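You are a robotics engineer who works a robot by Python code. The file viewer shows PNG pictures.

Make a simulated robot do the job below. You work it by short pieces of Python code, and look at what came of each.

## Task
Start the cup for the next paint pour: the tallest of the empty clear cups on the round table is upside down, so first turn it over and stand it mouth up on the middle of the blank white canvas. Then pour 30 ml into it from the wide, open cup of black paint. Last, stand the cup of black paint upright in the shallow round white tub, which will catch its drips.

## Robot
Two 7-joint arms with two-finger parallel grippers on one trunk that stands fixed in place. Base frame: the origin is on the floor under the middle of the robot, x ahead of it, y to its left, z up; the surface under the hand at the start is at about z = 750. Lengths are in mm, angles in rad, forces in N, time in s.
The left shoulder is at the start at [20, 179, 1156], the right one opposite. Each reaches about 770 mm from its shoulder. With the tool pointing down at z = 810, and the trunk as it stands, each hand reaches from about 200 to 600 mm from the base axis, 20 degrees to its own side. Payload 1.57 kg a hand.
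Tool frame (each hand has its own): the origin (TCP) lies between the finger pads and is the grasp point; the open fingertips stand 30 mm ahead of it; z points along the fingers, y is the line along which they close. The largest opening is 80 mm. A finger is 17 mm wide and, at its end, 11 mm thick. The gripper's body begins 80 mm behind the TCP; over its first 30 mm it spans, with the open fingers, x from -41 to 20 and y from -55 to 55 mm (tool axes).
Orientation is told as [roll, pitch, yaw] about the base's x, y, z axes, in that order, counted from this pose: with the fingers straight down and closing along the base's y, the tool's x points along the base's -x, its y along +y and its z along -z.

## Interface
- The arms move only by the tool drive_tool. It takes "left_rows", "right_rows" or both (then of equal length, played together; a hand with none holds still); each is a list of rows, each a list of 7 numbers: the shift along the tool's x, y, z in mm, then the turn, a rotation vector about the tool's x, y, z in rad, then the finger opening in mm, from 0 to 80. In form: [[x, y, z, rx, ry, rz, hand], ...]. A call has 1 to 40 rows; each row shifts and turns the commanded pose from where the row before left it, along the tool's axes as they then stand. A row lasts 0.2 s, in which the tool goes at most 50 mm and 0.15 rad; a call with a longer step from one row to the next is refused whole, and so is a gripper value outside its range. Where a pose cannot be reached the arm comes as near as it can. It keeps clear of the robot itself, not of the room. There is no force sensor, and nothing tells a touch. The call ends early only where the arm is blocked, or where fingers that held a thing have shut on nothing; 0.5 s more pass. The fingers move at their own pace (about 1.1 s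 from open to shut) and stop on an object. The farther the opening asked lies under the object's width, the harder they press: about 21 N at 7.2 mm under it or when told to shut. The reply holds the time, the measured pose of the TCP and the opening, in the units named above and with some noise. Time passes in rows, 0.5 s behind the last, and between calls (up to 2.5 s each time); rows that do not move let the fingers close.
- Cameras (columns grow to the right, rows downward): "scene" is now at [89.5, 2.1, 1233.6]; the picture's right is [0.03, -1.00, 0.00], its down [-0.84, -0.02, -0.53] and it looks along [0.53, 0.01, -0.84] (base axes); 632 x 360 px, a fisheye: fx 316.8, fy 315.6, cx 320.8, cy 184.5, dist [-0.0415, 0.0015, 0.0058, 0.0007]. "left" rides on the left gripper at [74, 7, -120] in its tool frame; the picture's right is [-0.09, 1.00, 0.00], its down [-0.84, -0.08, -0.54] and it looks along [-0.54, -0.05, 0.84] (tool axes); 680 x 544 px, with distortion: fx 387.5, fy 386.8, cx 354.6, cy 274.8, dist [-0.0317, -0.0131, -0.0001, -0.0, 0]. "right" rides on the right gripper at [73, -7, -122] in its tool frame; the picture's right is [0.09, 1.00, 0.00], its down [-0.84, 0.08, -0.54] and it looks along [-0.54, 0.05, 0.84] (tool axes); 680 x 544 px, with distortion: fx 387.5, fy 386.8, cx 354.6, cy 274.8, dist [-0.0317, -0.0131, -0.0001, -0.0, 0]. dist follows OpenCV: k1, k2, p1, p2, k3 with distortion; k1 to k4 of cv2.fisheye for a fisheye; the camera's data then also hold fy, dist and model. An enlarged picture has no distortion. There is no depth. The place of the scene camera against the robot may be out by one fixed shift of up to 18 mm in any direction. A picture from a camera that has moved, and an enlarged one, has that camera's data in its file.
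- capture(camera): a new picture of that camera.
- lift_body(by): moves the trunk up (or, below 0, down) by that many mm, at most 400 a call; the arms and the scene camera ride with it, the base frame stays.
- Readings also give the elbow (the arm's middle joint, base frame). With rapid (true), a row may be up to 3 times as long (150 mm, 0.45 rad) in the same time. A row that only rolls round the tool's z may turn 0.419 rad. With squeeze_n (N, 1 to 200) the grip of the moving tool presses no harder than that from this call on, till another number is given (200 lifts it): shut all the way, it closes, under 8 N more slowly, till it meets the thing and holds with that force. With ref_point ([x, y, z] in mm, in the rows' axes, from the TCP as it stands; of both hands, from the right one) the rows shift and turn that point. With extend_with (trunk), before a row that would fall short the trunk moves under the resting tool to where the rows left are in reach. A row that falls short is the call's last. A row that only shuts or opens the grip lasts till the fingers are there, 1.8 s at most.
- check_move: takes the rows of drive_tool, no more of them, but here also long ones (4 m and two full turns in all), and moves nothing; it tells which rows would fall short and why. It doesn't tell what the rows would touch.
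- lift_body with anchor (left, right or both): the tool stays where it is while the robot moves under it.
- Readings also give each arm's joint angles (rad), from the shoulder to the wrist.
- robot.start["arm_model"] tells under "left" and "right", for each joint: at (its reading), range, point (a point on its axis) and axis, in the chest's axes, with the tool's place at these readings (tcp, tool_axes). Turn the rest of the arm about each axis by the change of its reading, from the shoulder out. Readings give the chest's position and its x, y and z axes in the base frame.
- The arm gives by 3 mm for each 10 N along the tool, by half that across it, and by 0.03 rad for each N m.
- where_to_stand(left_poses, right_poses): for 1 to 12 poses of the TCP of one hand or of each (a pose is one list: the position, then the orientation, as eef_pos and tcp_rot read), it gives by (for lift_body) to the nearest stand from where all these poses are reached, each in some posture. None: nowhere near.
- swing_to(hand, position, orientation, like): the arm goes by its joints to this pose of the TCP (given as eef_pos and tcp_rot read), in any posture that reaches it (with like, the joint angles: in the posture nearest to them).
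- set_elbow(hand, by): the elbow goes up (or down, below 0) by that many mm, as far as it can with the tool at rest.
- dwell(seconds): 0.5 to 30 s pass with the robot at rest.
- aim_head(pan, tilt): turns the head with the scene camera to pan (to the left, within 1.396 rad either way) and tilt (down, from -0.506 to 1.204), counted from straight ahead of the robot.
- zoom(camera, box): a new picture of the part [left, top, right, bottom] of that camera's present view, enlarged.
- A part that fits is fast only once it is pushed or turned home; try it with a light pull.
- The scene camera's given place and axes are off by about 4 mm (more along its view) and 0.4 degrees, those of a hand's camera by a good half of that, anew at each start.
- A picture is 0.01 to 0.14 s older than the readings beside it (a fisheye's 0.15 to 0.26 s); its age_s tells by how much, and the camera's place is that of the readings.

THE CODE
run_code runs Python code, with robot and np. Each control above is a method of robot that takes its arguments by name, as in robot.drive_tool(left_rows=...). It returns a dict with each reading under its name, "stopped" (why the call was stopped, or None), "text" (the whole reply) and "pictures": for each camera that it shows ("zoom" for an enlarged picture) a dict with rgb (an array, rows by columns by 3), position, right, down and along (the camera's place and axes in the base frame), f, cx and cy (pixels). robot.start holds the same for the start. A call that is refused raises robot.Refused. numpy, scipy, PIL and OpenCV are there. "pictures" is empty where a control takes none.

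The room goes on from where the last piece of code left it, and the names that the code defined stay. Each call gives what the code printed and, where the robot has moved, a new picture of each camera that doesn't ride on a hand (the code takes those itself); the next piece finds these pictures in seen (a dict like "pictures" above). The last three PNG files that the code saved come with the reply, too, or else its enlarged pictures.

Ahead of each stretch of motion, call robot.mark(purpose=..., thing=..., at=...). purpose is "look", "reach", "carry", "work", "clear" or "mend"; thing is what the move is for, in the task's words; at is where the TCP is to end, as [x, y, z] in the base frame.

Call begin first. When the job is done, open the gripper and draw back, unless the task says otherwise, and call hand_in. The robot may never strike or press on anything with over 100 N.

Request:
begin()

```text
The code runs in /workdir/runs/start0.
time_s: 0.0
left_eef_pos: [338.9, 13.8, 1079.6]
left_tcp_rot: [0.001, -0.001, 0.002]
left_finger_gap: 80.1
left_joint angles: [1.649, 0.374, -1.194, 1.845, 1.763, -1.939, 1.522]
left_elbow: [297.1, 261.0, 1190.3]
right_eef_pos: [385.0, -305.4, 1015.2]
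right_tcp_rot: [0.001, 0.0, 0.0]
right_finger_gap: 80.2
right_joint angles: [1.175, 1.079, -0.805, 1.801, -1.669, 2.011, -2.512]
right_elbow: [169.7, -424.9, 1113.9]
trunk travel left (down, up): [-210.0, 360.0]
chest position: [0.9, 0.6, 1156.3]
chest axes: [[1.0, 0.0, 0.0], [0.0, 1.0, 0.0], [0.0, 0.0, 1.0]]
head pan, tilt: [0.026, 1.007]
at 0 s; pictures: scene
```

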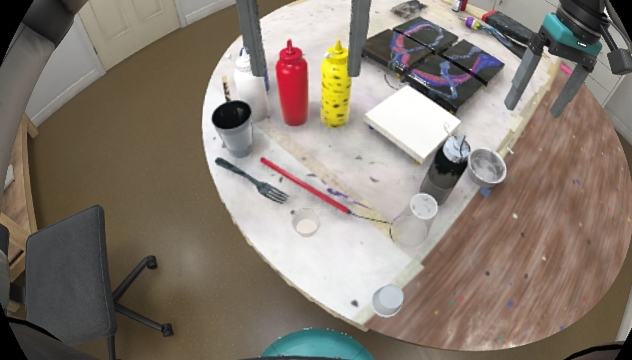

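```python
from PIL import Image
import cv2, json
print(robot.start.keys())
print(robot.start['arm_model'])
def save(p,name,scale=1):
    im=Image.fromarray(np.asarray(p['rgb']).astype(np.uint8))
    if scale!=1: im=im.resize((int(im.width*scale),int(im.height*scale)),Image.LANCZOS)
    im.save(name)
s0=robot.capture(camera='scene')['pictures']['scene']
l0=robot.capture(camera='left')['pictures']['left']
r0=robot.capture(camera='right')['pictures']['right']
for p in (s0,l0,r0): print({k:v for k,v in p.items() if k!='rgb'})
save(s0,'s0.png',2.5);save(l0,'l0.png',1.5);save(r0,'r0.png',1.5)
```

```text
dict_keys(['stopped', 'text', 'time_s', 'left_eef_pos', 'left_tcp_rot', 'left_finger_gap', 'left_joint angles', 'left_elbow', 'right_eef_pos', 'right_tcp_rot', 'right_finger_gap', 'right_joint angles', 'right_elbow', 'trunk travel left (down, up)', 'chest position', 'chest axes', 'head pan, tilt', 'pictures', 'arm_model'])
{'left': {'at': [1.64969, 0.37315, -1.19328, 1.84516, 1.76208, -1.93854, 1.52228], 'range': [[-1.15192, 2.96706], [-0.40143, 2.56563], [-2.56563, 2.56563], [0.03491, 2.51327], [-2.86234, 2.86234], [-2.00713, 2.00713], [-3.00197, 3.00197]], 'point': [[20.0, 113.2, 0.0], [20.0, 179.2, 0.0], [101.1, 211.1, 6.4], [299.1, 260.9, 32.5], [330.7, 184.0, 68.5], [339.0, 13.6, 134.2], [339.0, 13.6, 79.2]], 'axis': [[0.0, -1.0, 0.0], [-0.0787, 0.0, 0.9969], [-0.9283, -0.3646, -0.0733], [0.2072, -0.3433, -0.9161], [-0.0457, 0.932, -0.3596], [-0.9988, -0.0489, 0.0001], [0.0001, 0.0002, 1.0]], 'slides': [False, False, False, False, False, False, False], 'tcp': [339.0, 13.6, -75.8], 'tool_axes': [[-1.0, -0.0004, 0.0001], [-0.0004, 1.0, -0.0002], [-0.0001, -0.0002, -1.0]]}, 'right': {'at': [1.17426, 1.07809, -0.80529, 1.80135, -1.66836, 2.00992, -2.51188], 'range': [[-1.15192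, 2.96706], [-0.40143, 2.56563], [-2.56563, 2.56563], [0.03491, 2.51327], [-2.86234, 2.86234], [-2.00713, 2.00713], [-3.00197, 3.00197]], 'point': [[20.0, -113.2, 0.0], [20.0, -179.2, 0.0], [58.1, -256.2, -16.0], [171.2, -426.1, -42.0], [251.7, -402.3, -8.0], [385.4, -304.9, 69.7], [385.4, -304.9, 14.7]], 'axis': [[0.0, -1.0, 0.0], [-0.3862, 0.0, -0.9224], [0.4363, -0.8811, -0.1827], [-0.2846, -0.3277, 0.9009], [0.7314, 0.5333, 0.425], [-0.5891, 0.8081, -0.0003], [0.0, -0.0003, -1.0]], 'slides': [False, False, False, False, False, False, False], 'tcp': [385.4, -304.9, -140.3], 'tool_axes': [[-1.0, -0.0002, 0.0], [-0.0002, 1.0, -0.0003], [0.0, -0.0003, -1.0]]}}
{'position': array([  89.5,    2.1, 1233.6]), 'right': array([ 0.0263, -0.9997,  0.    ]), 'down': array([-0.8447, -0.0223, -0.5348]), 'along': array([ 0.5346,  0.0141, -0.845 ]), 'f': 316.8, 'cx': 320.8, 'cy': 184.5, 'fy': 315.6, 'dist': array([-0.0415,  0.0015,  0.0058,  0.0007]), 'model': 'fisheye', 'age_s': 0.211}
{'position': array([ 265.6,   18.9, 1201.9]), 'right': array([ 9.150e-02,  9.958e-01, -8.000e-04]), 'down': array([ 0.8368, -0.0765,  0.5423]), 'along': array([ 0.5399, -0.0502, -0.8402]), 'f': 387.5, 'cx': 354.6, 'cy': 274.8, 'fy': 386.8, 'dist': array([-0.0317, -0.0131, -0.0001, -0.    ,  0.    ]), 'model': 'radial', 'age_s': 0.044}
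{'position': array([ 313.2, -310.7, 1137.9]), 'right': array([-9.230e-02,  9.957e-01, -4.000e-04]), 'down': array([0.837 , 0.0778, 0.5417]), 'along': array([ 0.5394,  0.0497, -0.8406]), 'f': 387.5, 'cx': 354.6, 'cy': 274.8, 'fy': 386.8, 'dist': array([-0.0317, -0.0131, -0.0001, -0.    ,  0.    ]), 'model': 'radial', 'age_s': 0.052}
at 0 s; pictures: s0.png, l0.png, r0.png
```

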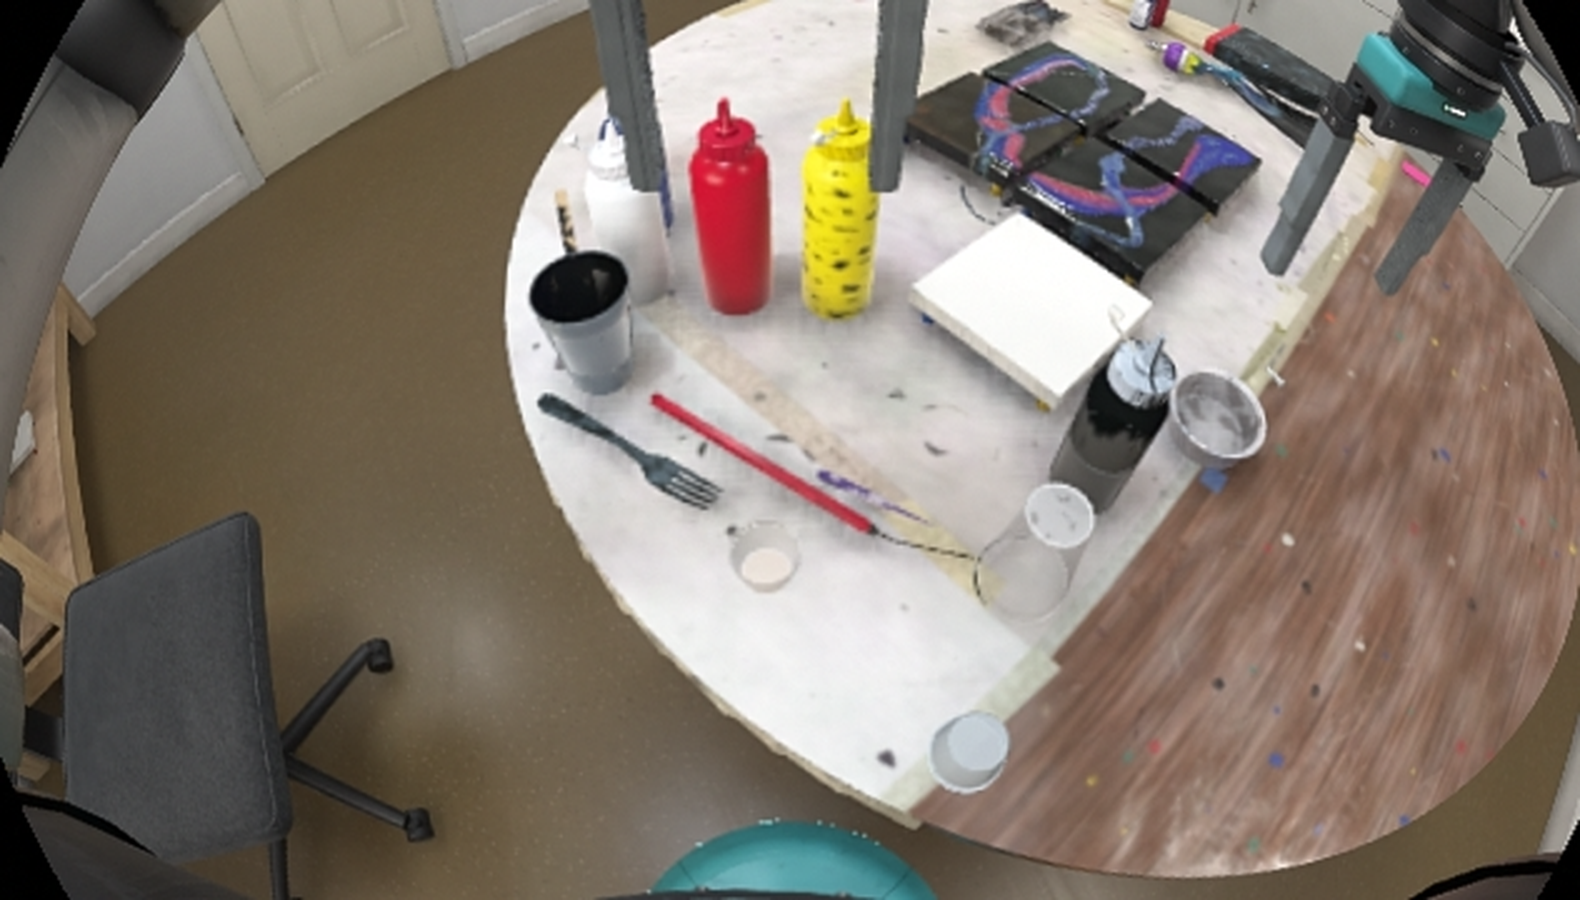

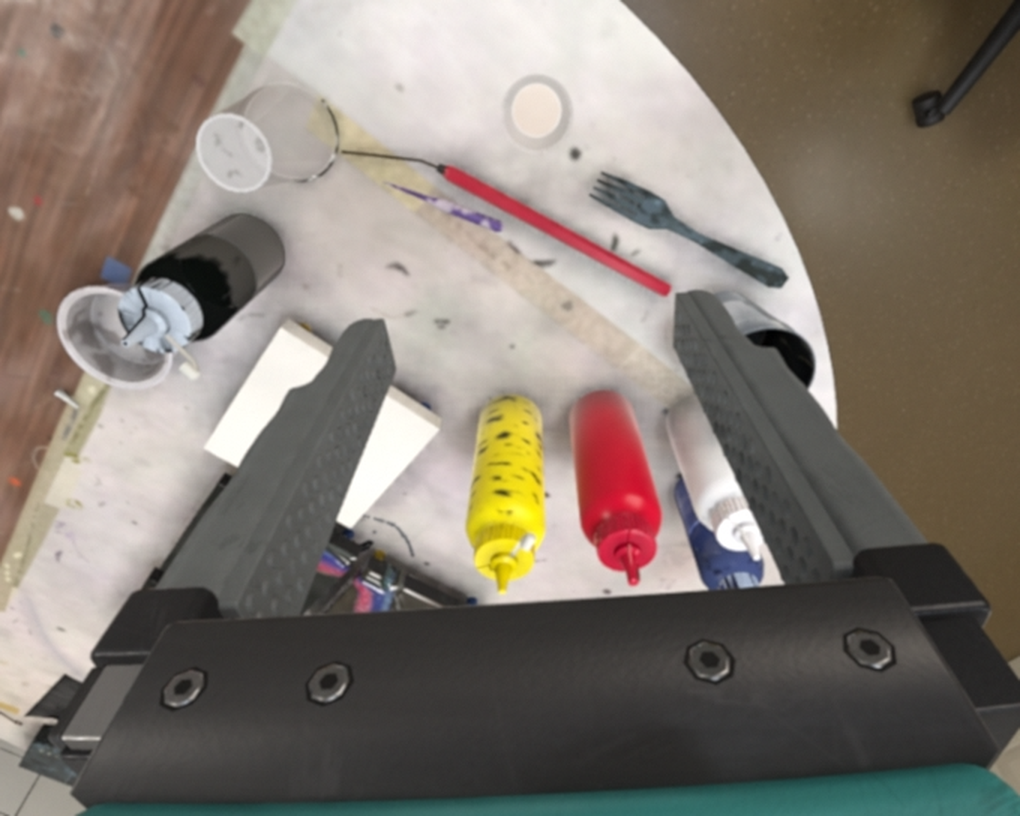

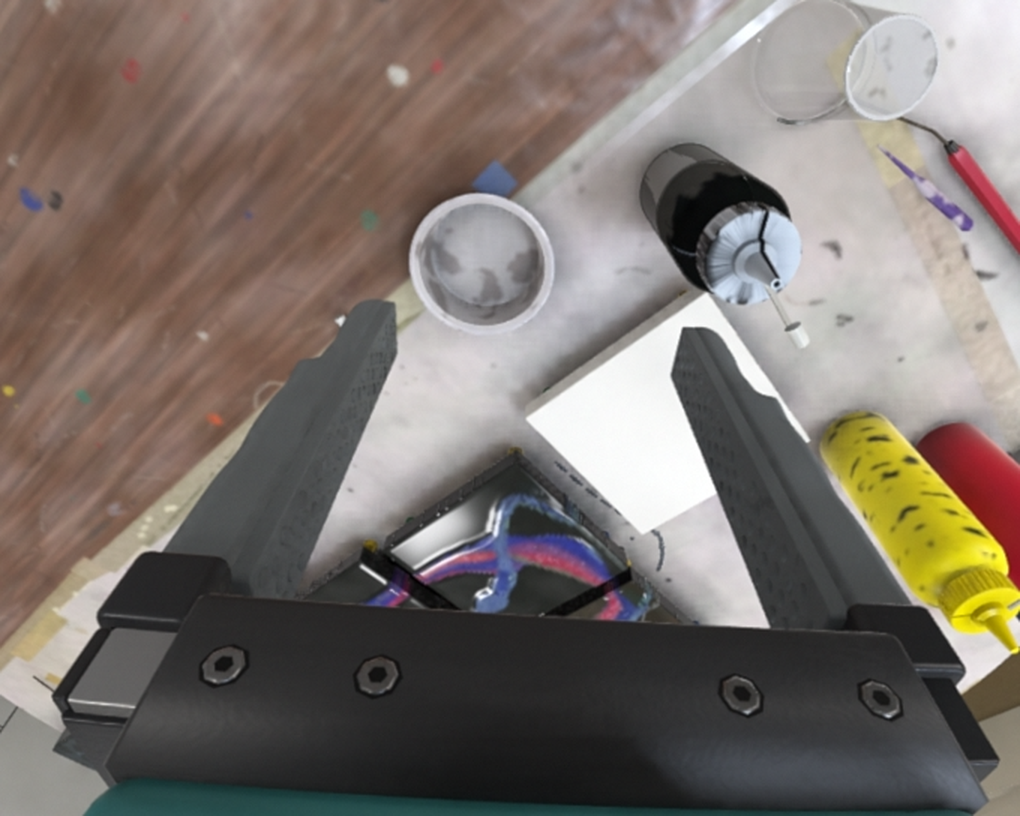

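```python
def Z(cam,box,name=None):
    p=robot.zoom(camera=cam,box=box)['pictures']['zoom']
    if name: save(p,name)
    return p
z1=Z('scene',[195,75,285,165],'z1.png')
z2=Z('scene',[375,130,515,260],'z2.png')
z3=Z('scene',[355,270,425,330],'z3.png')
for p in (z1,z2,z3): print(p['rgb'].shape,{k:v for k,v in p.items() if k!='rgb'})
```

```text
(632, 632, 3) {'position': array([  89.5,    2.1, 1233.6]), 'right': array([ 0.0263, -0.9997,  0.    ]), 'down': array([-0.8447, -0.0223, -0.5348]), 'along': array([ 0.5346,  0.0141, -0.845 ]), 'f': 1909.0, 'cx': 848.5, 'cy': 746.1, 'age_s': 0.211}
(632, 632, 3) {'position': array([  89.5,    2.1, 1233.6]), 'right': array([ 0.0263, -0.9997,  0.    ]), 'down': array([-0.8447, -0.0223, -0.5348]), 'along': array([ 0.5346,  0.0141, -0.845 ]), 'f': 1118.2, 'cx': -193.5, 'cy': 269.4, 'age_s': 0.211}
(632, 632, 3) {'position': array([  89.5,    2.1, 1233.6]), 'right': array([ 0.0263, -0.9997,  0.    ]), 'down': array([-0.8447, -0.0223, -0.5348]), 'along': array([ 0.5346,  0.0141, -0.845 ]), 'f': 2357.6, 'cx': -258.2, 'cy': -634.3, 'age_s': 0.211}
at 0 s; pictures: z1.png, z2.png, z3.png
```

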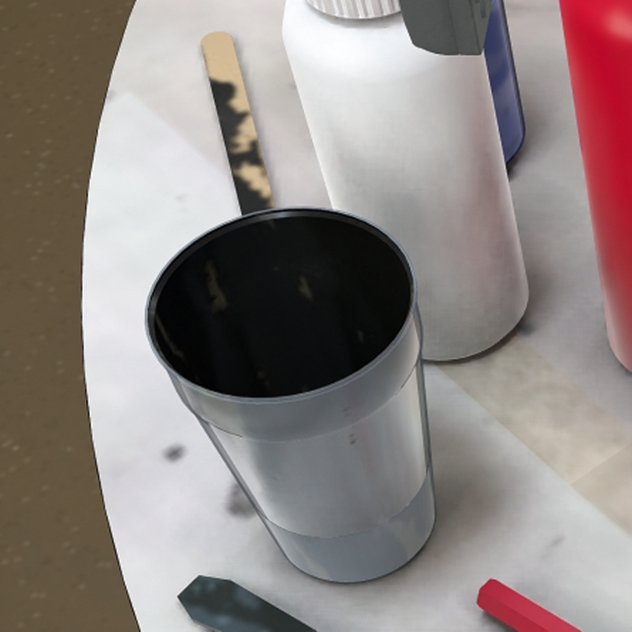

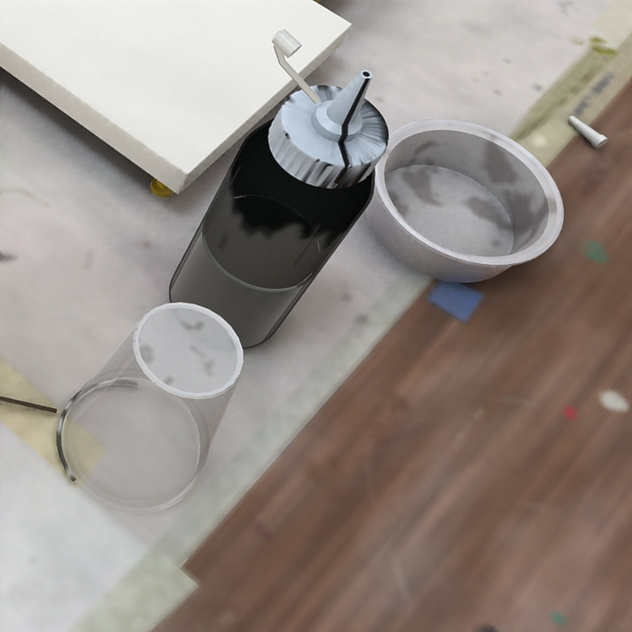

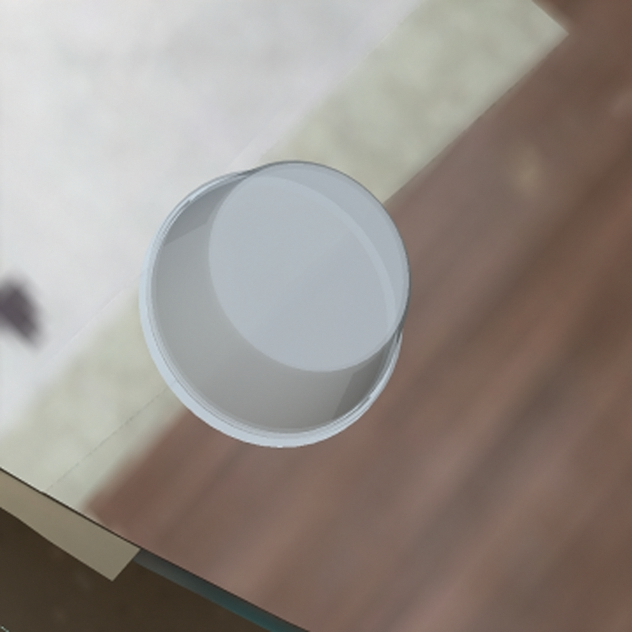

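```python
from scipy.spatial.transform import Rotation as Rot
from scipy.optimize import least_squares
def ray(p,u,v):
    fx=p['f'];fy=p.get('fy',fx)
    K=np.array([[fx,0,p['cx']],[0,fy,p['cy']],[0,0,1.]])
    pt=np.array([[[u,v]]],float)
    m=p.get('model')
    if m=='fisheye': x,y=cv2.fisheye.undistortPoints(pt,K,np.array(p['dist'],float))[0,0]
    elif m: x,y=cv2.undistortPoints(pt,K,np.array(p['dist'],float))[0,0]
    else: x,y=(u-p['cx'])/fx,(v-p['cy'])/fy
    d=x*np.array(p['right'])+y*np.array(p['down'])+np.array(p['along'])
    return np.array(p['position'],float),d/np.linalg.norm(d)
def proj(p,P):
    P=np.atleast_2d(np.array(P,float))-np.array(p['position'])
    c=np.stack([P@p['right'],P@p['down'],P@p['along']],1)
    fx=p['f'];fy=p.get('fy',fx)
    K=np.array([[fx,0,p['cx']],[0,fy,p['cy']],[0,0,1.]])
    m=p.get('model')
    if m=='fisheye': return cv2.fisheye.projectPoints(c[None],np.zeros(3),np.zeros(3),K,np.array(p['dist'],float))[0][0]
    if m: return cv2.projectPoints(c,np.zeros(3),np.zeros(3),K,np.array(p['dist'],float))[0][:,0]
    return np.stack([fx*c[:,0]/c[:,2]+p['cx'],fy*c[:,1]/c[:,2]+p['cy']],1)
def onz(p,u,v,z):
    o,d=ray(p,u,v); return o+d*(z-o[2])/d[2]
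def tri(obs):
    A=np.zeros((3,3));b=np.zeros(3);rs=[]
    for p,u,v in obs:
        o,d=ray(p,u,v);M=np.eye(3)-np.outer(d,d);A+=M;b+=M@o;rs.append((o,M))
    X=np.linalg.solve(A,b)
    return X.round(1),[round(float(np.linalg.norm(M@(X-o))),1) for o,M in rs]
np.set_printoptions(suppress=True,precision=3,linewidth=150)
zl1=Z('left',[120,35,240,155],'zl1.png')
zr1=Z('right',[490,0,640,110],'zr1.png')
zs1=Z('scene',[380,185,450,255],'zs1.png')
for p in (zl1,zr1,zs1): print(p['rgb'].shape,{k:v for k,v in p.items() if k!='rgb'})
```

```text
(545, 680, 3) {'position': array([ 265.6,   18.9, 1201.9]), 'right': array([ 0.091,  0.996, -0.001]), 'down': array([ 0.837, -0.076,  0.542]), 'along': array([ 0.54, -0.05, -0.84]), 'f': 1652.8, 'cx': 1103.7, 'cy': 1060.2, 'age_s': 0.044}
(545, 680, 3) {'position': array([ 313.2, -310.7, 1137.9]), 'right': array([-0.092,  0.996, -0.   ]), 'down': array([0.837, 0.078, 0.542]), 'along': array([ 0.539,  0.05 , -0.841]), 'f': 1595.7, 'cx': -563.8, 'cy': 1216.0, 'age_s': 0.052}
(632, 632, 3) {'position': array([  89.5,    2.1, 1233.6]), 'right': array([ 0.026, -1.   ,  0.   ]), 'down': array([-0.845, -0.022, -0.535]), 'along': array([ 0.535,  0.014, -0.845]), 'f': 2357.6, 'cx': -431.5, 'cy': 26.7, 'age_s': 0.211}
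at 0 s; pictures: zl1.png, zr1.png, zs1.png
```

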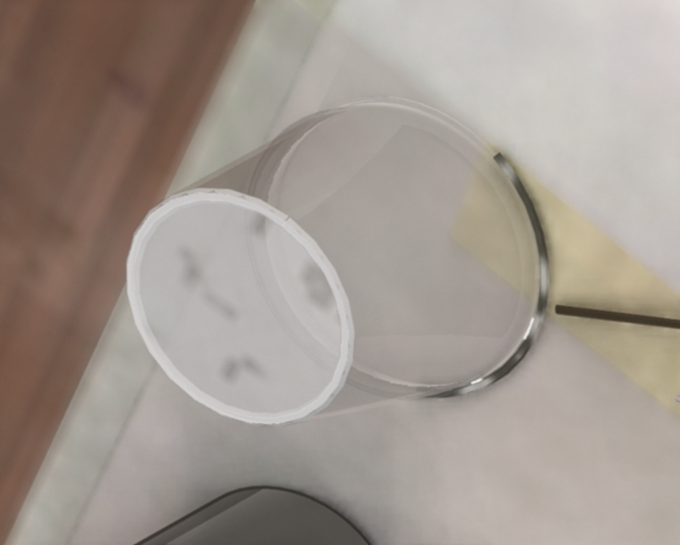

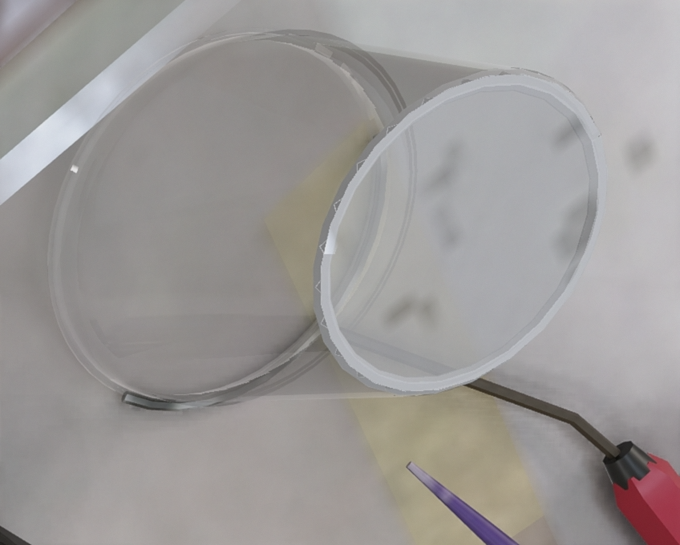

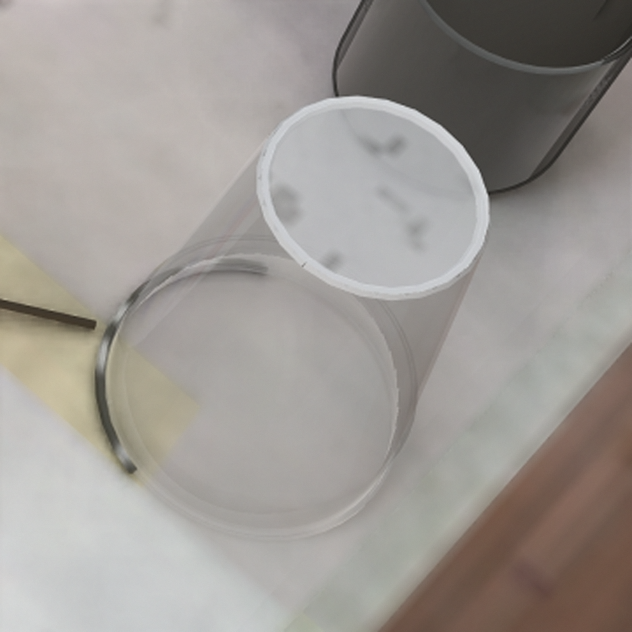

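```python
def fitcirc(obs,x0,z=None):
    def res(q):
        zz=q[2] if z is None else z
        return [np.linalg.norm(onz(p,u,v,zz)[:2]-q[:2])-q[3] for p,pts in obs for u,v in pts]+[0 if z is None else q[2]-z]
    s=least_squares(res,x0); return s.x.round(1),round(float(np.sqrt(np.mean(s.fun**2))),2)
a=[(127,270),(165,198),(215,188),(290,217),(340,280),(354,340),(330,400),(275,424),(200,405),(145,340)]
b=[(314,280),(345,175),(420,103),(510,68),(575,92),(604,170),(585,260),(520,350),(420,394),(345,368)]
c=[(257,175),(290,115),(355,96),(440,122),(489,210),(460,278),(390,300),(305,268)]
print(fitcirc([(zl1,a),(zr1,b)],[320,-150,850,25]))
print(fitcirc([(zl1,a),(zr1,b),(zs1,c)],[320,-150,850,25]))
for z in (840,850,860):
  for o in [(zl1,a),(zr1,b),(zs1,c)]: print(z,fitcirc([o],[320,-150,850,25],z))
a2=[(550,280),(500,155),(390,96),(440,398),(520,355),(300,122)]
b2=[(48,260),(125,402),(180,410),(250,30),(415,170),(80,140)]
c2=[(96,375),(130,473),(270,542),(415,400),(350,515),(135,290)]
print(fitcirc([(zl1,a2),(zr1,b2)],[320,-150,750,35]))
for o in [(zl1,a2),(zr1,b2),(zs1,c2)]: print(fitcirc([o],[320,-150,750,35],752))
print(tri([(zl1,240,368),(zr1,412,310)]),tri([(zl1,240,368),(zr1,412,310),(zs1,385,147)]))
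zl2=Z('left',[20,140,200,280],'zl2.png')
zr2=Z('right',[260,110,400,230],'zr2.png')
zs2=Z('scene',[355,70,475,170],'zs2.png')
```

```text
(array([ 303.7, -154.2,  850.4,   21.3]), 1.19)
(array([ 303.6, -151. ,  845.3,   21.9]), 3.98)
840 (array([ 303.1, -159.5,  840. ,   22.1]), 0.22)
840 (array([ 305.1, -148.3,  840. ,   21.9]), 0.25)
840 (array([ 305. , -144.4,  840. ,   21.8]), 0.24)
850 (array([ 302.1, -154.6,  850. ,   21.4]), 0.22)
850 (array([ 305.4, -153.8,  850. ,   21.2]), 0.25)
850 (array([ 299.5, -140.7,  850. ,   21.2]), 0.23)
860 (array([ 301. , -149.6,  860. ,   20.8]), 0.21)
860 (array([ 305.6, -159.2,  860. ,   20.5]), 0.24)
860 (array([ 294. , -137. ,  860. ,   20.7]), 0.22)
(array([ 303.7, -153.5,  762.6,   33.8]), 1.52)
(array([ 303.1, -156.8,  752. ,   33.8]), 0.42)
(array([ 304.9, -148.5,  752. ,   35.1]), 1.34)
(array([ 303.2, -143.1,  752. ,   34.3]), 0.79)
(array([ 313.6, -157.8,  851.6]), [1.5, 1.5]) (array([ 313.8, -153.6,  845.6]), [6.7, 1.5, 7.0])
at 0 s; pictures: zl2.png, zr2.png, zs2.png
```

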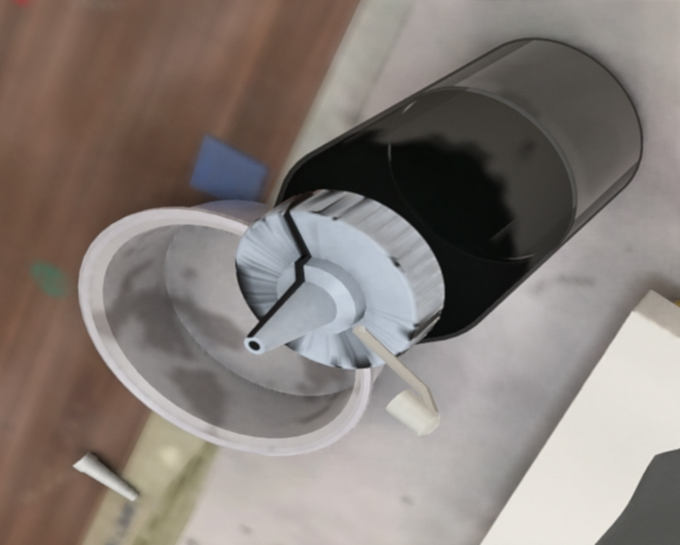

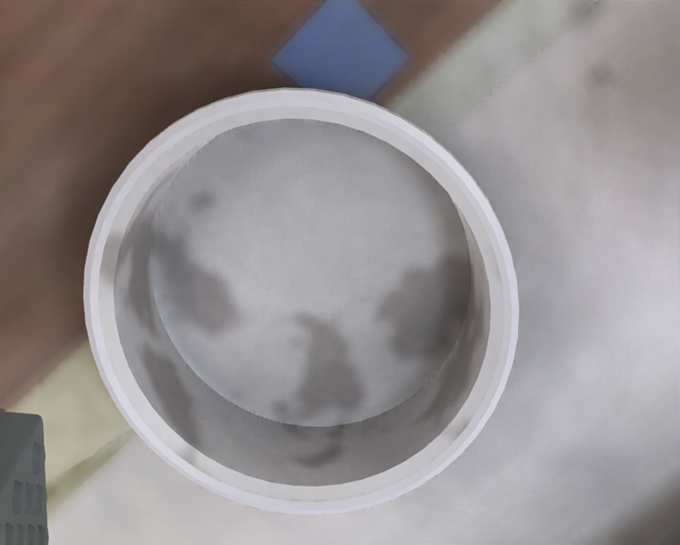

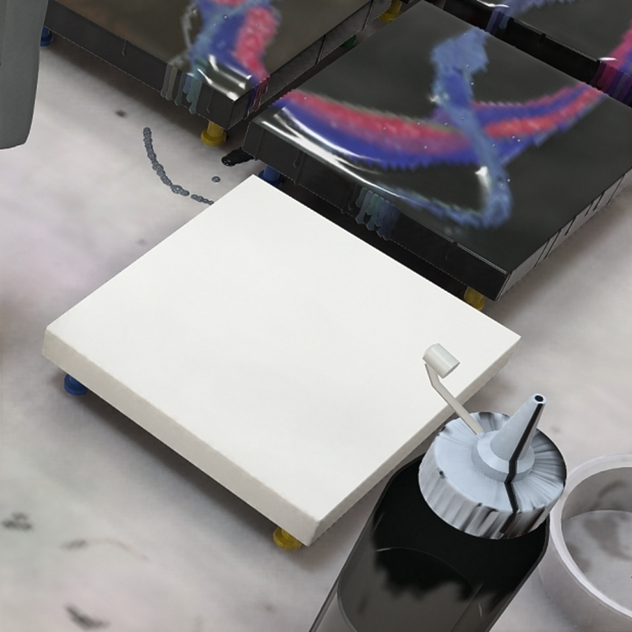

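```python
zl3=Z('left',[120,200,320,360],'zl3.png')
zr3=Z('right',[340,170,570,370],'zr3.png')
zl4=Z('left',[290,170,570,410],'zl4.png')
```

```text
at 0 s; pictures: zl3.png, zr3.png, zl4.png
```

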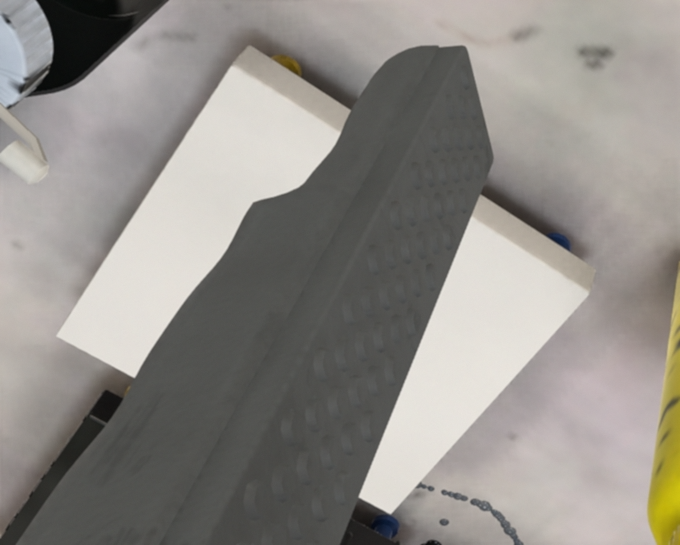

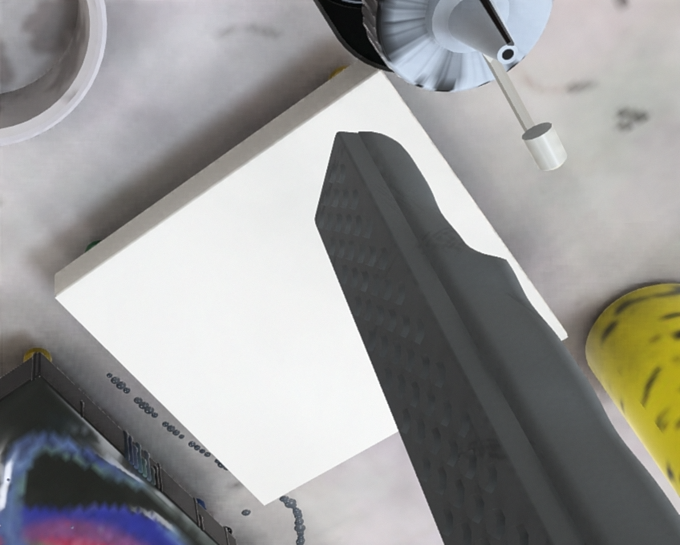

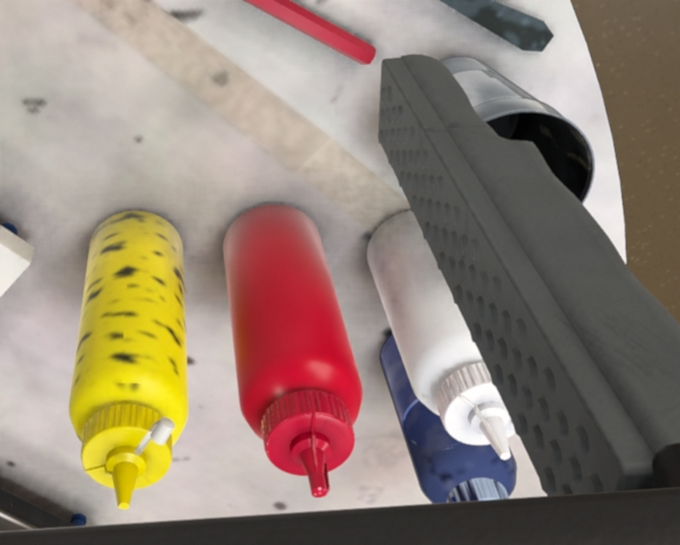

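```python
zs4=Z('scene',[200,25,370,215],'zs4.png')
zl5=Z('left',[240,40,550,250],'zl5.png')
zr5=Z('right',[530,260,680,450],'zr5.png')
```

```text
at 0 s; pictures: zs4.png, zl5.png, zr5.png
```

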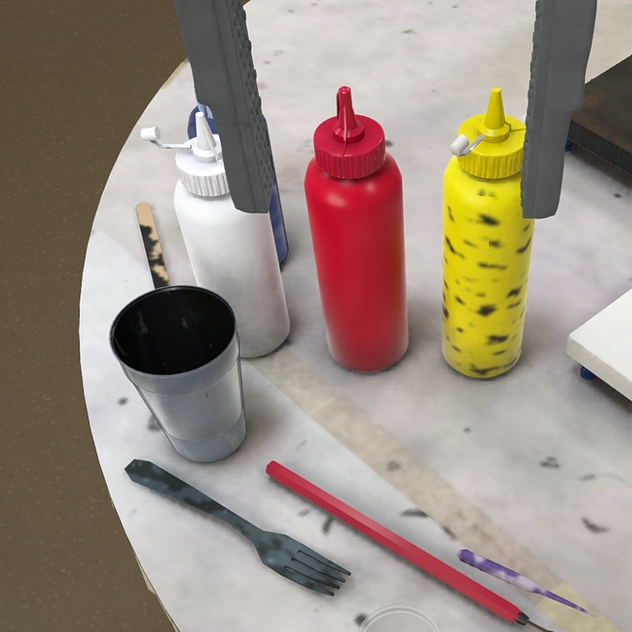

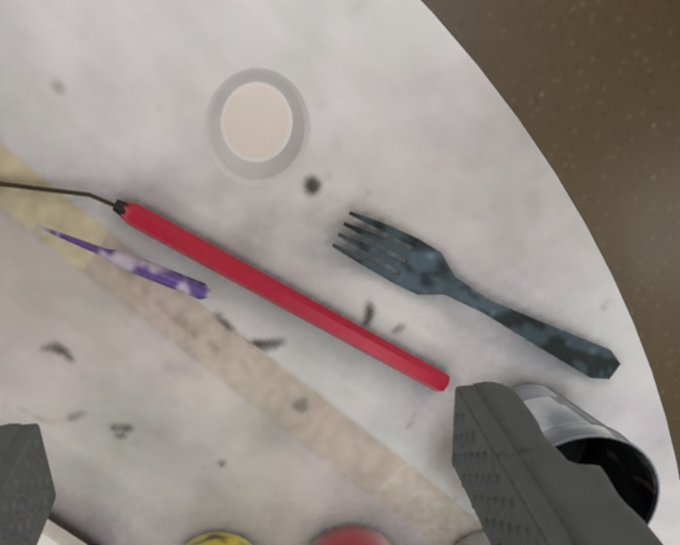

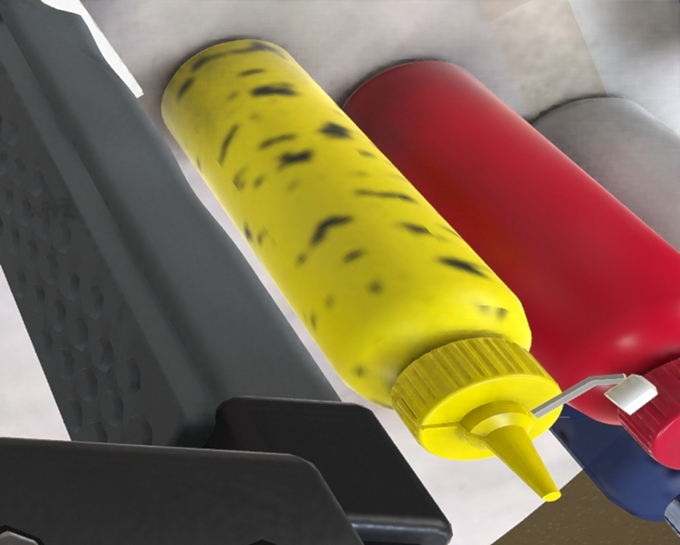

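```python
pts={
'blk_tip':[('l',zl2,254,346),('s',zs2,540,398),('r',zr3,508,54)],
'cv_far':[('s',zs2,254,175),('l',zl3,390,514),('r',zr3,265,505)],
'cv_left':[('s',zs2,46,329),('l',zl3,589,292),('r',zr3,567,337)],
'cv_near':[('s',zs2,318,520),('l',zl3,233,66),('r',zr3,381,70)],
'cv_right':[('s',zs2,521,338),('l',zl3,57,336),('r',zr3,56,296)],
'yel_tip':[('s',zs4,496,90),('l',zl4,124,506),('r',zr5,552,496)],
'red_tip':[('s',zs4,345,89),('l',zl4,320,492)],
'wht_tip':[('s',zs4,199,114),('l',zl4,506,457)],
'purple_tip':[('s',zs4,596,616),('l',zl5,39,227),('r',zr1,409,464)],
'wire_tip':[('s',zs1,95,324),('l',zl1,557,310)],
'tape':[('s',zs1,200,402),('l',zl1,452,240),('r',zr1,265,217)],
'spot':[('s',zs4,549,462),('l',zl3,595,57),('r',zr3,631,119)],
'dot':[('s',zs2,216,179),('l',zl3,444,522),('r',zr3,246,512)],
'cupspot':[('l',zl1,240,368),('r',zr1,412,310),('s',zs1,385,147)],
'rimarc':[('r',zr1,124,398),('s',zs1,267,270)],
'rimarc2':[('l',zl1,497,156),('s',zs1,133,470)],
'fork_end':[('s',zs4,125,467),('l',zl5,620,365)],
'fork_t1':[('s',zs4,350,572),('l',zl5,333,245)],
'tapespot':[('s',zs4,393,467),('l',zl5,300,405)],
'blue1':[('s',z2,429,298),('l',zl2,267,168),('r',zr2,409,61)],
'blue2':[('s',z2,484,297),('l',zl2,190,184),('r',zr2,272,62)],
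}
def corr(p,dp,dr):
    q=dict(p);R=Rot.from_rotvec(dr).as_matrix()
    q['position']=np.array(p['position'])+dp
    for k in('right','down','along'):q[k]=R@np.array(p[k])
    return q
names=list(pts)
X0=np.array([tri([(p,u,v) for _,p,u,v in pts[n]])[0] for n in names])
def unpack(x):
    return {'s':(x[0:3],x[3:6]),'l':(x[6:9],x[9:12]),'r':(x[12:15],x[15:18])},x[18:].reshape(-1,3)
def res(x):
    C,X=unpack(x);r=[]
    for n,P in zip(names,X):
        for c,p,u,v in pts[n]:
            o,d=ray(corr(p,*C[c]),u,v);w=(P-o);w/=np.linalg.norm(w)
            r+=list(np.cross(w,d)/0.0012)
    r+=list(x[0:3]/10)+list(x[3:6]/0.005)+list(x[6:9]/2)+list(x[9:12]/0.003)+list(x[12:15]/2)+list(x[15:18]/0.003)
    zs=[X[names.index(n)][2] for n in('tape','spot','dot','tapespot','blue1','blue2')]
    r+=list((np.array(zs)-np.mean(zs))/0.7)
    zs=[X[names.index(n)][2] for n in('cv_far','cv_left','cv_near','cv_right')]
    r+=list((np.array(zs)-np.mean(zs))/0.5)
    return np.array(r)
sol=least_squares(res,np.r_[np.zeros(18),X0.ravel()],loss='soft_l1',x_scale='jac')
CAL,X=unpack(sol.x);print(CAL,np.sqrt(np.mean(sol.fun**2)))
PT=dict(zip(names,X))
for n in names:print(n,PT[n].round(1))
cvc=np.mean([PT[n] for n in('cv_far','cv_left','cv_near','cv_right')],0);print('canvas',cvc)
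cs=lambda p:corr(p,*CAL['s']);cl=lambda p:corr(p,*CAL['l']);cr=lambda p:corr(p,*CAL['r'])
print('base',fitcirc([(cl(zl1),a),(cr(zr1),b),(cs(zs1),c)],[320,-150,850,25]))
print('rim',fitcirc([(cl(zl1),a2),(cr(zr1),b2),(cs(zs1),c2)],[320,-150,750,25]))
tub_o=[(cr(zr2),[(84,300),(300,87),(519,305),(305,514),(148,150),(455,455)]),(cl(zl2),[(79,285),(165,207),(285,456),(150,408),(355,420)]),(cs(z2),[(564,215),(450,119),(490,267),(410,230),(520,150)])]
print('tub rim',fitcirc(tub_o,[420,-300,790,45]))
tz=fitcirc(tub_o,[420,-300,790,45])[0][2]
print('tub inner',fitcirc([(cr(zr2),[(114,300),(300,119),(490,300),(305,486)])],[420,-300,790,45],tz-2))
print('tub floor',fitcirc([(cr(zr2),[(151,270),(310,426),(471,275),(200,383),(430,375)]),(cl(zl2),[(165,260),(200,340),(290,391),(340,396)]),(cs(z2),[(425,165),(480,183),(514,235)])],[420,-300,760,35]))
blk=[(cs(z1),[(145,320),(185,245),(300,207),(385,232),(421,295),(375,370),(260,403),(175,375)]),(cl(zl5),[(659,485),(640,447),(600,428),(560,433)]),(cl(zl4),[(594,165),(575,125),(540,108)])]
print('blk rim',fitcirc(blk,[420,150,850,35]))
for z in (840,850,860,870): print(fitcirc(blk[:1],[420,150,850,35],z))
print('blk base',fitcirc([(cs(z1),[(285,555),(345,583),(400,570),(436,520)])],[420,150,850,35],752))
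```

```text
{'s': (array([ 0.911, -9.812,  2.94 ]), array([-0.002, -0.   ,  0.003])), 'l': (array([ 1.861,  0.501, -0.321]), array([0.005, 0.002, 0.002])), 'r': (array([-1.957, -0.207,  0.205]), array([-0.001, -0.002, -0.002]))} 0.37877600962203384
blk_tip [ 382.  -209.4  922.9]
cv_far [ 647.4 -189.2  790. ]
cv_left [541.3 -83.4 789.6]
cv_near [ 435.8 -189.   789.8]
cv_right [ 541.3 -294.8  789.8]
yel_tip [559.9 -24.6 953.4]
red_tip [561.   58.6 951.6]
wht_tip [575.9 146.8 925.8]
purple_tip [343.9 -94.1 754. ]
wire_tip [ 320.2 -119.9  754.6]
tape [ 302.4 -141.9  752.7]
spot [460.  -71.3 752.7]
dot [ 689.6 -184.4  752.6]
cupspot [ 314.  -156.3  848.5]
rimarc [ 336.3 -160.5  753.1]
rimarc2 [ 286.  -125.2  754.2]
fork_end [444.  211.2 757.5]
fork_t1 [364.5  54.6 763.7]
tapespot [453.3  33.7 752.6]
blue1 [ 389.  -313.5  752.8]
blue2 [ 391.8 -342.2  752.5]
canvas [ 541.438 -189.105  789.804]
base (array([ 304. , -152.8,  847.5,   21.5]), 0.29)
rim (array([ 303.9, -152.1,  758. ,   34.1]), 1.1)
tub rim (array([ 435.5, -331.7,  782.9,   45.4]), 0.85)
tub inner (array([ 435.9, -331.7,  780.9,   39.6]), 0.0)
tub floor (array([ 436.4, -332. ,  755. ,   36. ]), 0.72)
blk rim (array([363.8, 116.3, 966. ,  28.3]), 8.0)
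(array([488. , 166.1, 840. ,  39.2]), 0.52)
(array([478. , 161.7, 850. ,  38.2]), 0.51)
(array([468. , 157.3, 860. ,  37.2]), 0.5)
(array([457.9, 153. , 870. ,  36.3]), 0.48)
blk base (array([-217495.3,  -70763.4,     752. ,  229207.3]), 7.52)
at 0 s; pictures: none, as the robot has not moved
```

```python
print('blk rim',fitcirc(blk,[475,160,855,37]))
print('blk base',fitcirc([(cs(z1),[(285,555),(345,583),(400,570),(436,520)])],[475,160,752,27],752.7))
zb1=Z('scene',[205,95,270,160],'zb1.png')
zb2=Z('left',[465,185,555,265],'zb2.png')
im=np.clip((zb1['rgb']/255.)**0.45*255,0,255).astype(np.uint8);Image.fromarray(im).resize((1264,1264),Image.LANCZOS).save('zb1g.png')
```

```text
blk rim (array([472. , 158.6, 856. ,  37.6]), 0.83)
blk base (array([478.1, 161.9, 752.7,  25.4]), 0.18)
at 0 s; pictures: zb1.png, zb2.png, zb1g.png
```

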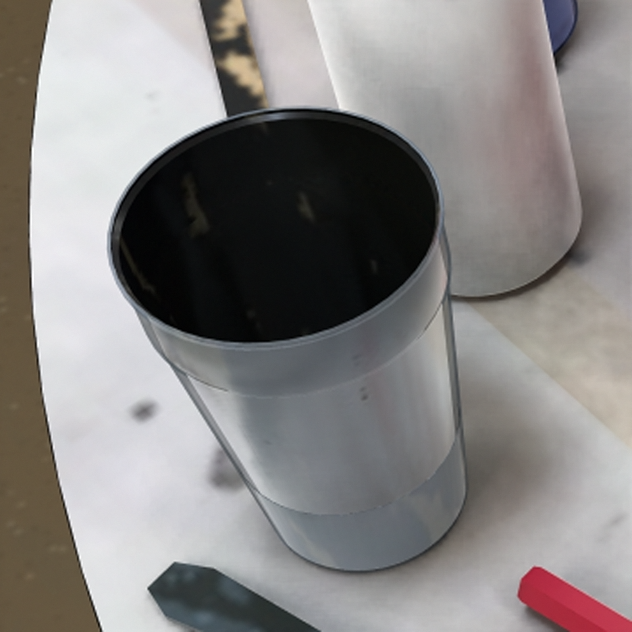

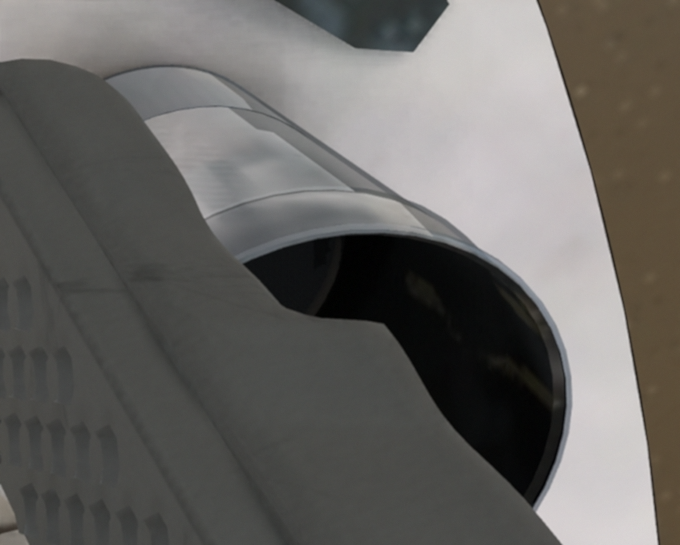

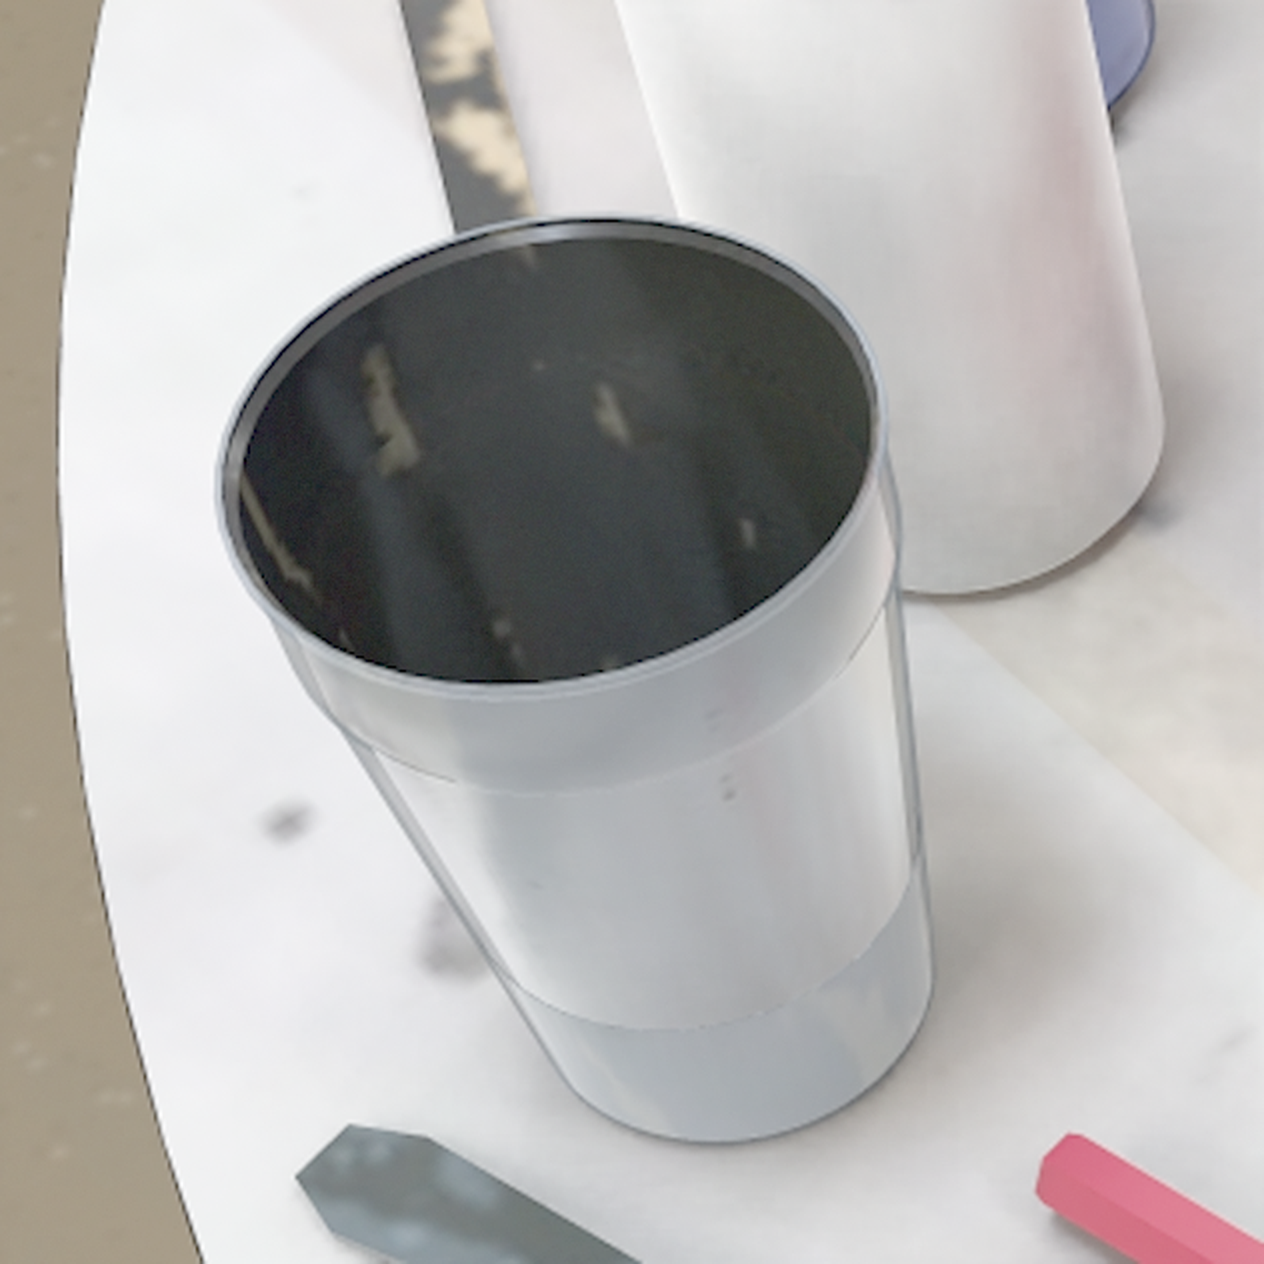

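```python
def gam(p,name,g=0.45,s=2):
    im=np.clip((p['rgb']/255.)**g*255,0,255).astype(np.uint8);I=Image.fromarray(im);I.resize((int(I.width*s),int(I.height*s)),Image.LANCZOS).save(name)
gam(zb2,'zb2g.png')
ZT=752.7
rings={'rim':[(cs(zb1),[(107,243),(150,160),(230,115),(300,106),(400,143),(446,220),(400,303),(330,339),(255,349),(150,320)]),(cl(zb2),[(245,258),(300,235),(370,228),(460,241),(530,290),(565,345),(572,400),(560,470),(540,505)])],
'step':[(cs(zb1),[(190,377),(230,391),(280,397),(350,384),(425,331)]),(cl(zb2),[(208,218),(260,197),(320,190),(360,194)])],
'low':[(cs(zb1),[(265,498),(330,514),(400,499),(440,468)]),(cl(zb2),[(147,120),(205,106),(250,110)])],
'base':[(cs(zb1),[(300,556),(360,571),(420,556),(455,528),(467,495)]),(cl(zb2),[(107,78),(165,66),(210,72)])]}
def rs(q):
    r=[]
    for i,k in enumerate(rings):
        z,rad=q[2+2*i:4+2*i]
        for p,P in rings[k]:
            for u,v in P:r.append(np.linalg.norm(onz(p,u,v,z)[:2]-q[:2])-rad)
    r.append((q[8]-ZT-0.5)*2)
    return r
s=least_squares(rs,[475,160,853,38,835,35,775,28,753,25]);print(s.x,np.sqrt(np.mean(s.fun**2)))
BX=s.x.copy()
for z in range(755,815,5):
    print(z,[round(np.linalg.norm(onz(cl(zb2),u,v,z)[:2]-BX[:2]),1) for u,v in[(342,240),(338,275),(318,313)]])
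```

```text
[478.455 162.21  849.446  38.257 831.008  35.768 780.219  29.176 753.164  26.153] 0.5272697562577718
755 [np.float64(38.8), np.float64(41.5), np.float64(43.1)]
760 [np.float64(36.2), np.float64(38.7), np.float64(40.0)]
765 [np.float64(33.8), np.float64(35.8), np.float64(36.8)]
770 [np.float64(31.4), np.float64(33.1), np.float64(33.7)]
775 [np.float64(29.3), np.float64(30.4), np.float64(30.7)]
780 [np.float64(27.3), np.float64(27.9), np.float64(27.7)]
785 [np.float64(25.6), np.float64(25.5), np.float64(24.8)]
790 [np.float64(24.2), np.float64(23.4), np.float64(22.0)]
795 [np.float64(23.1), np.float64(21.5), np.float64(19.3)]
800 [np.float64(22.4), np.float64(20.0), np.float64(16.9)]
805 [np.float64(22.2), np.float64(19.0), np.float64(14.9)]
810 [np.float64(22.5), np.float64(18.4), np.float64(13.3)]
at 0 s; pictures: zb2g.png
```

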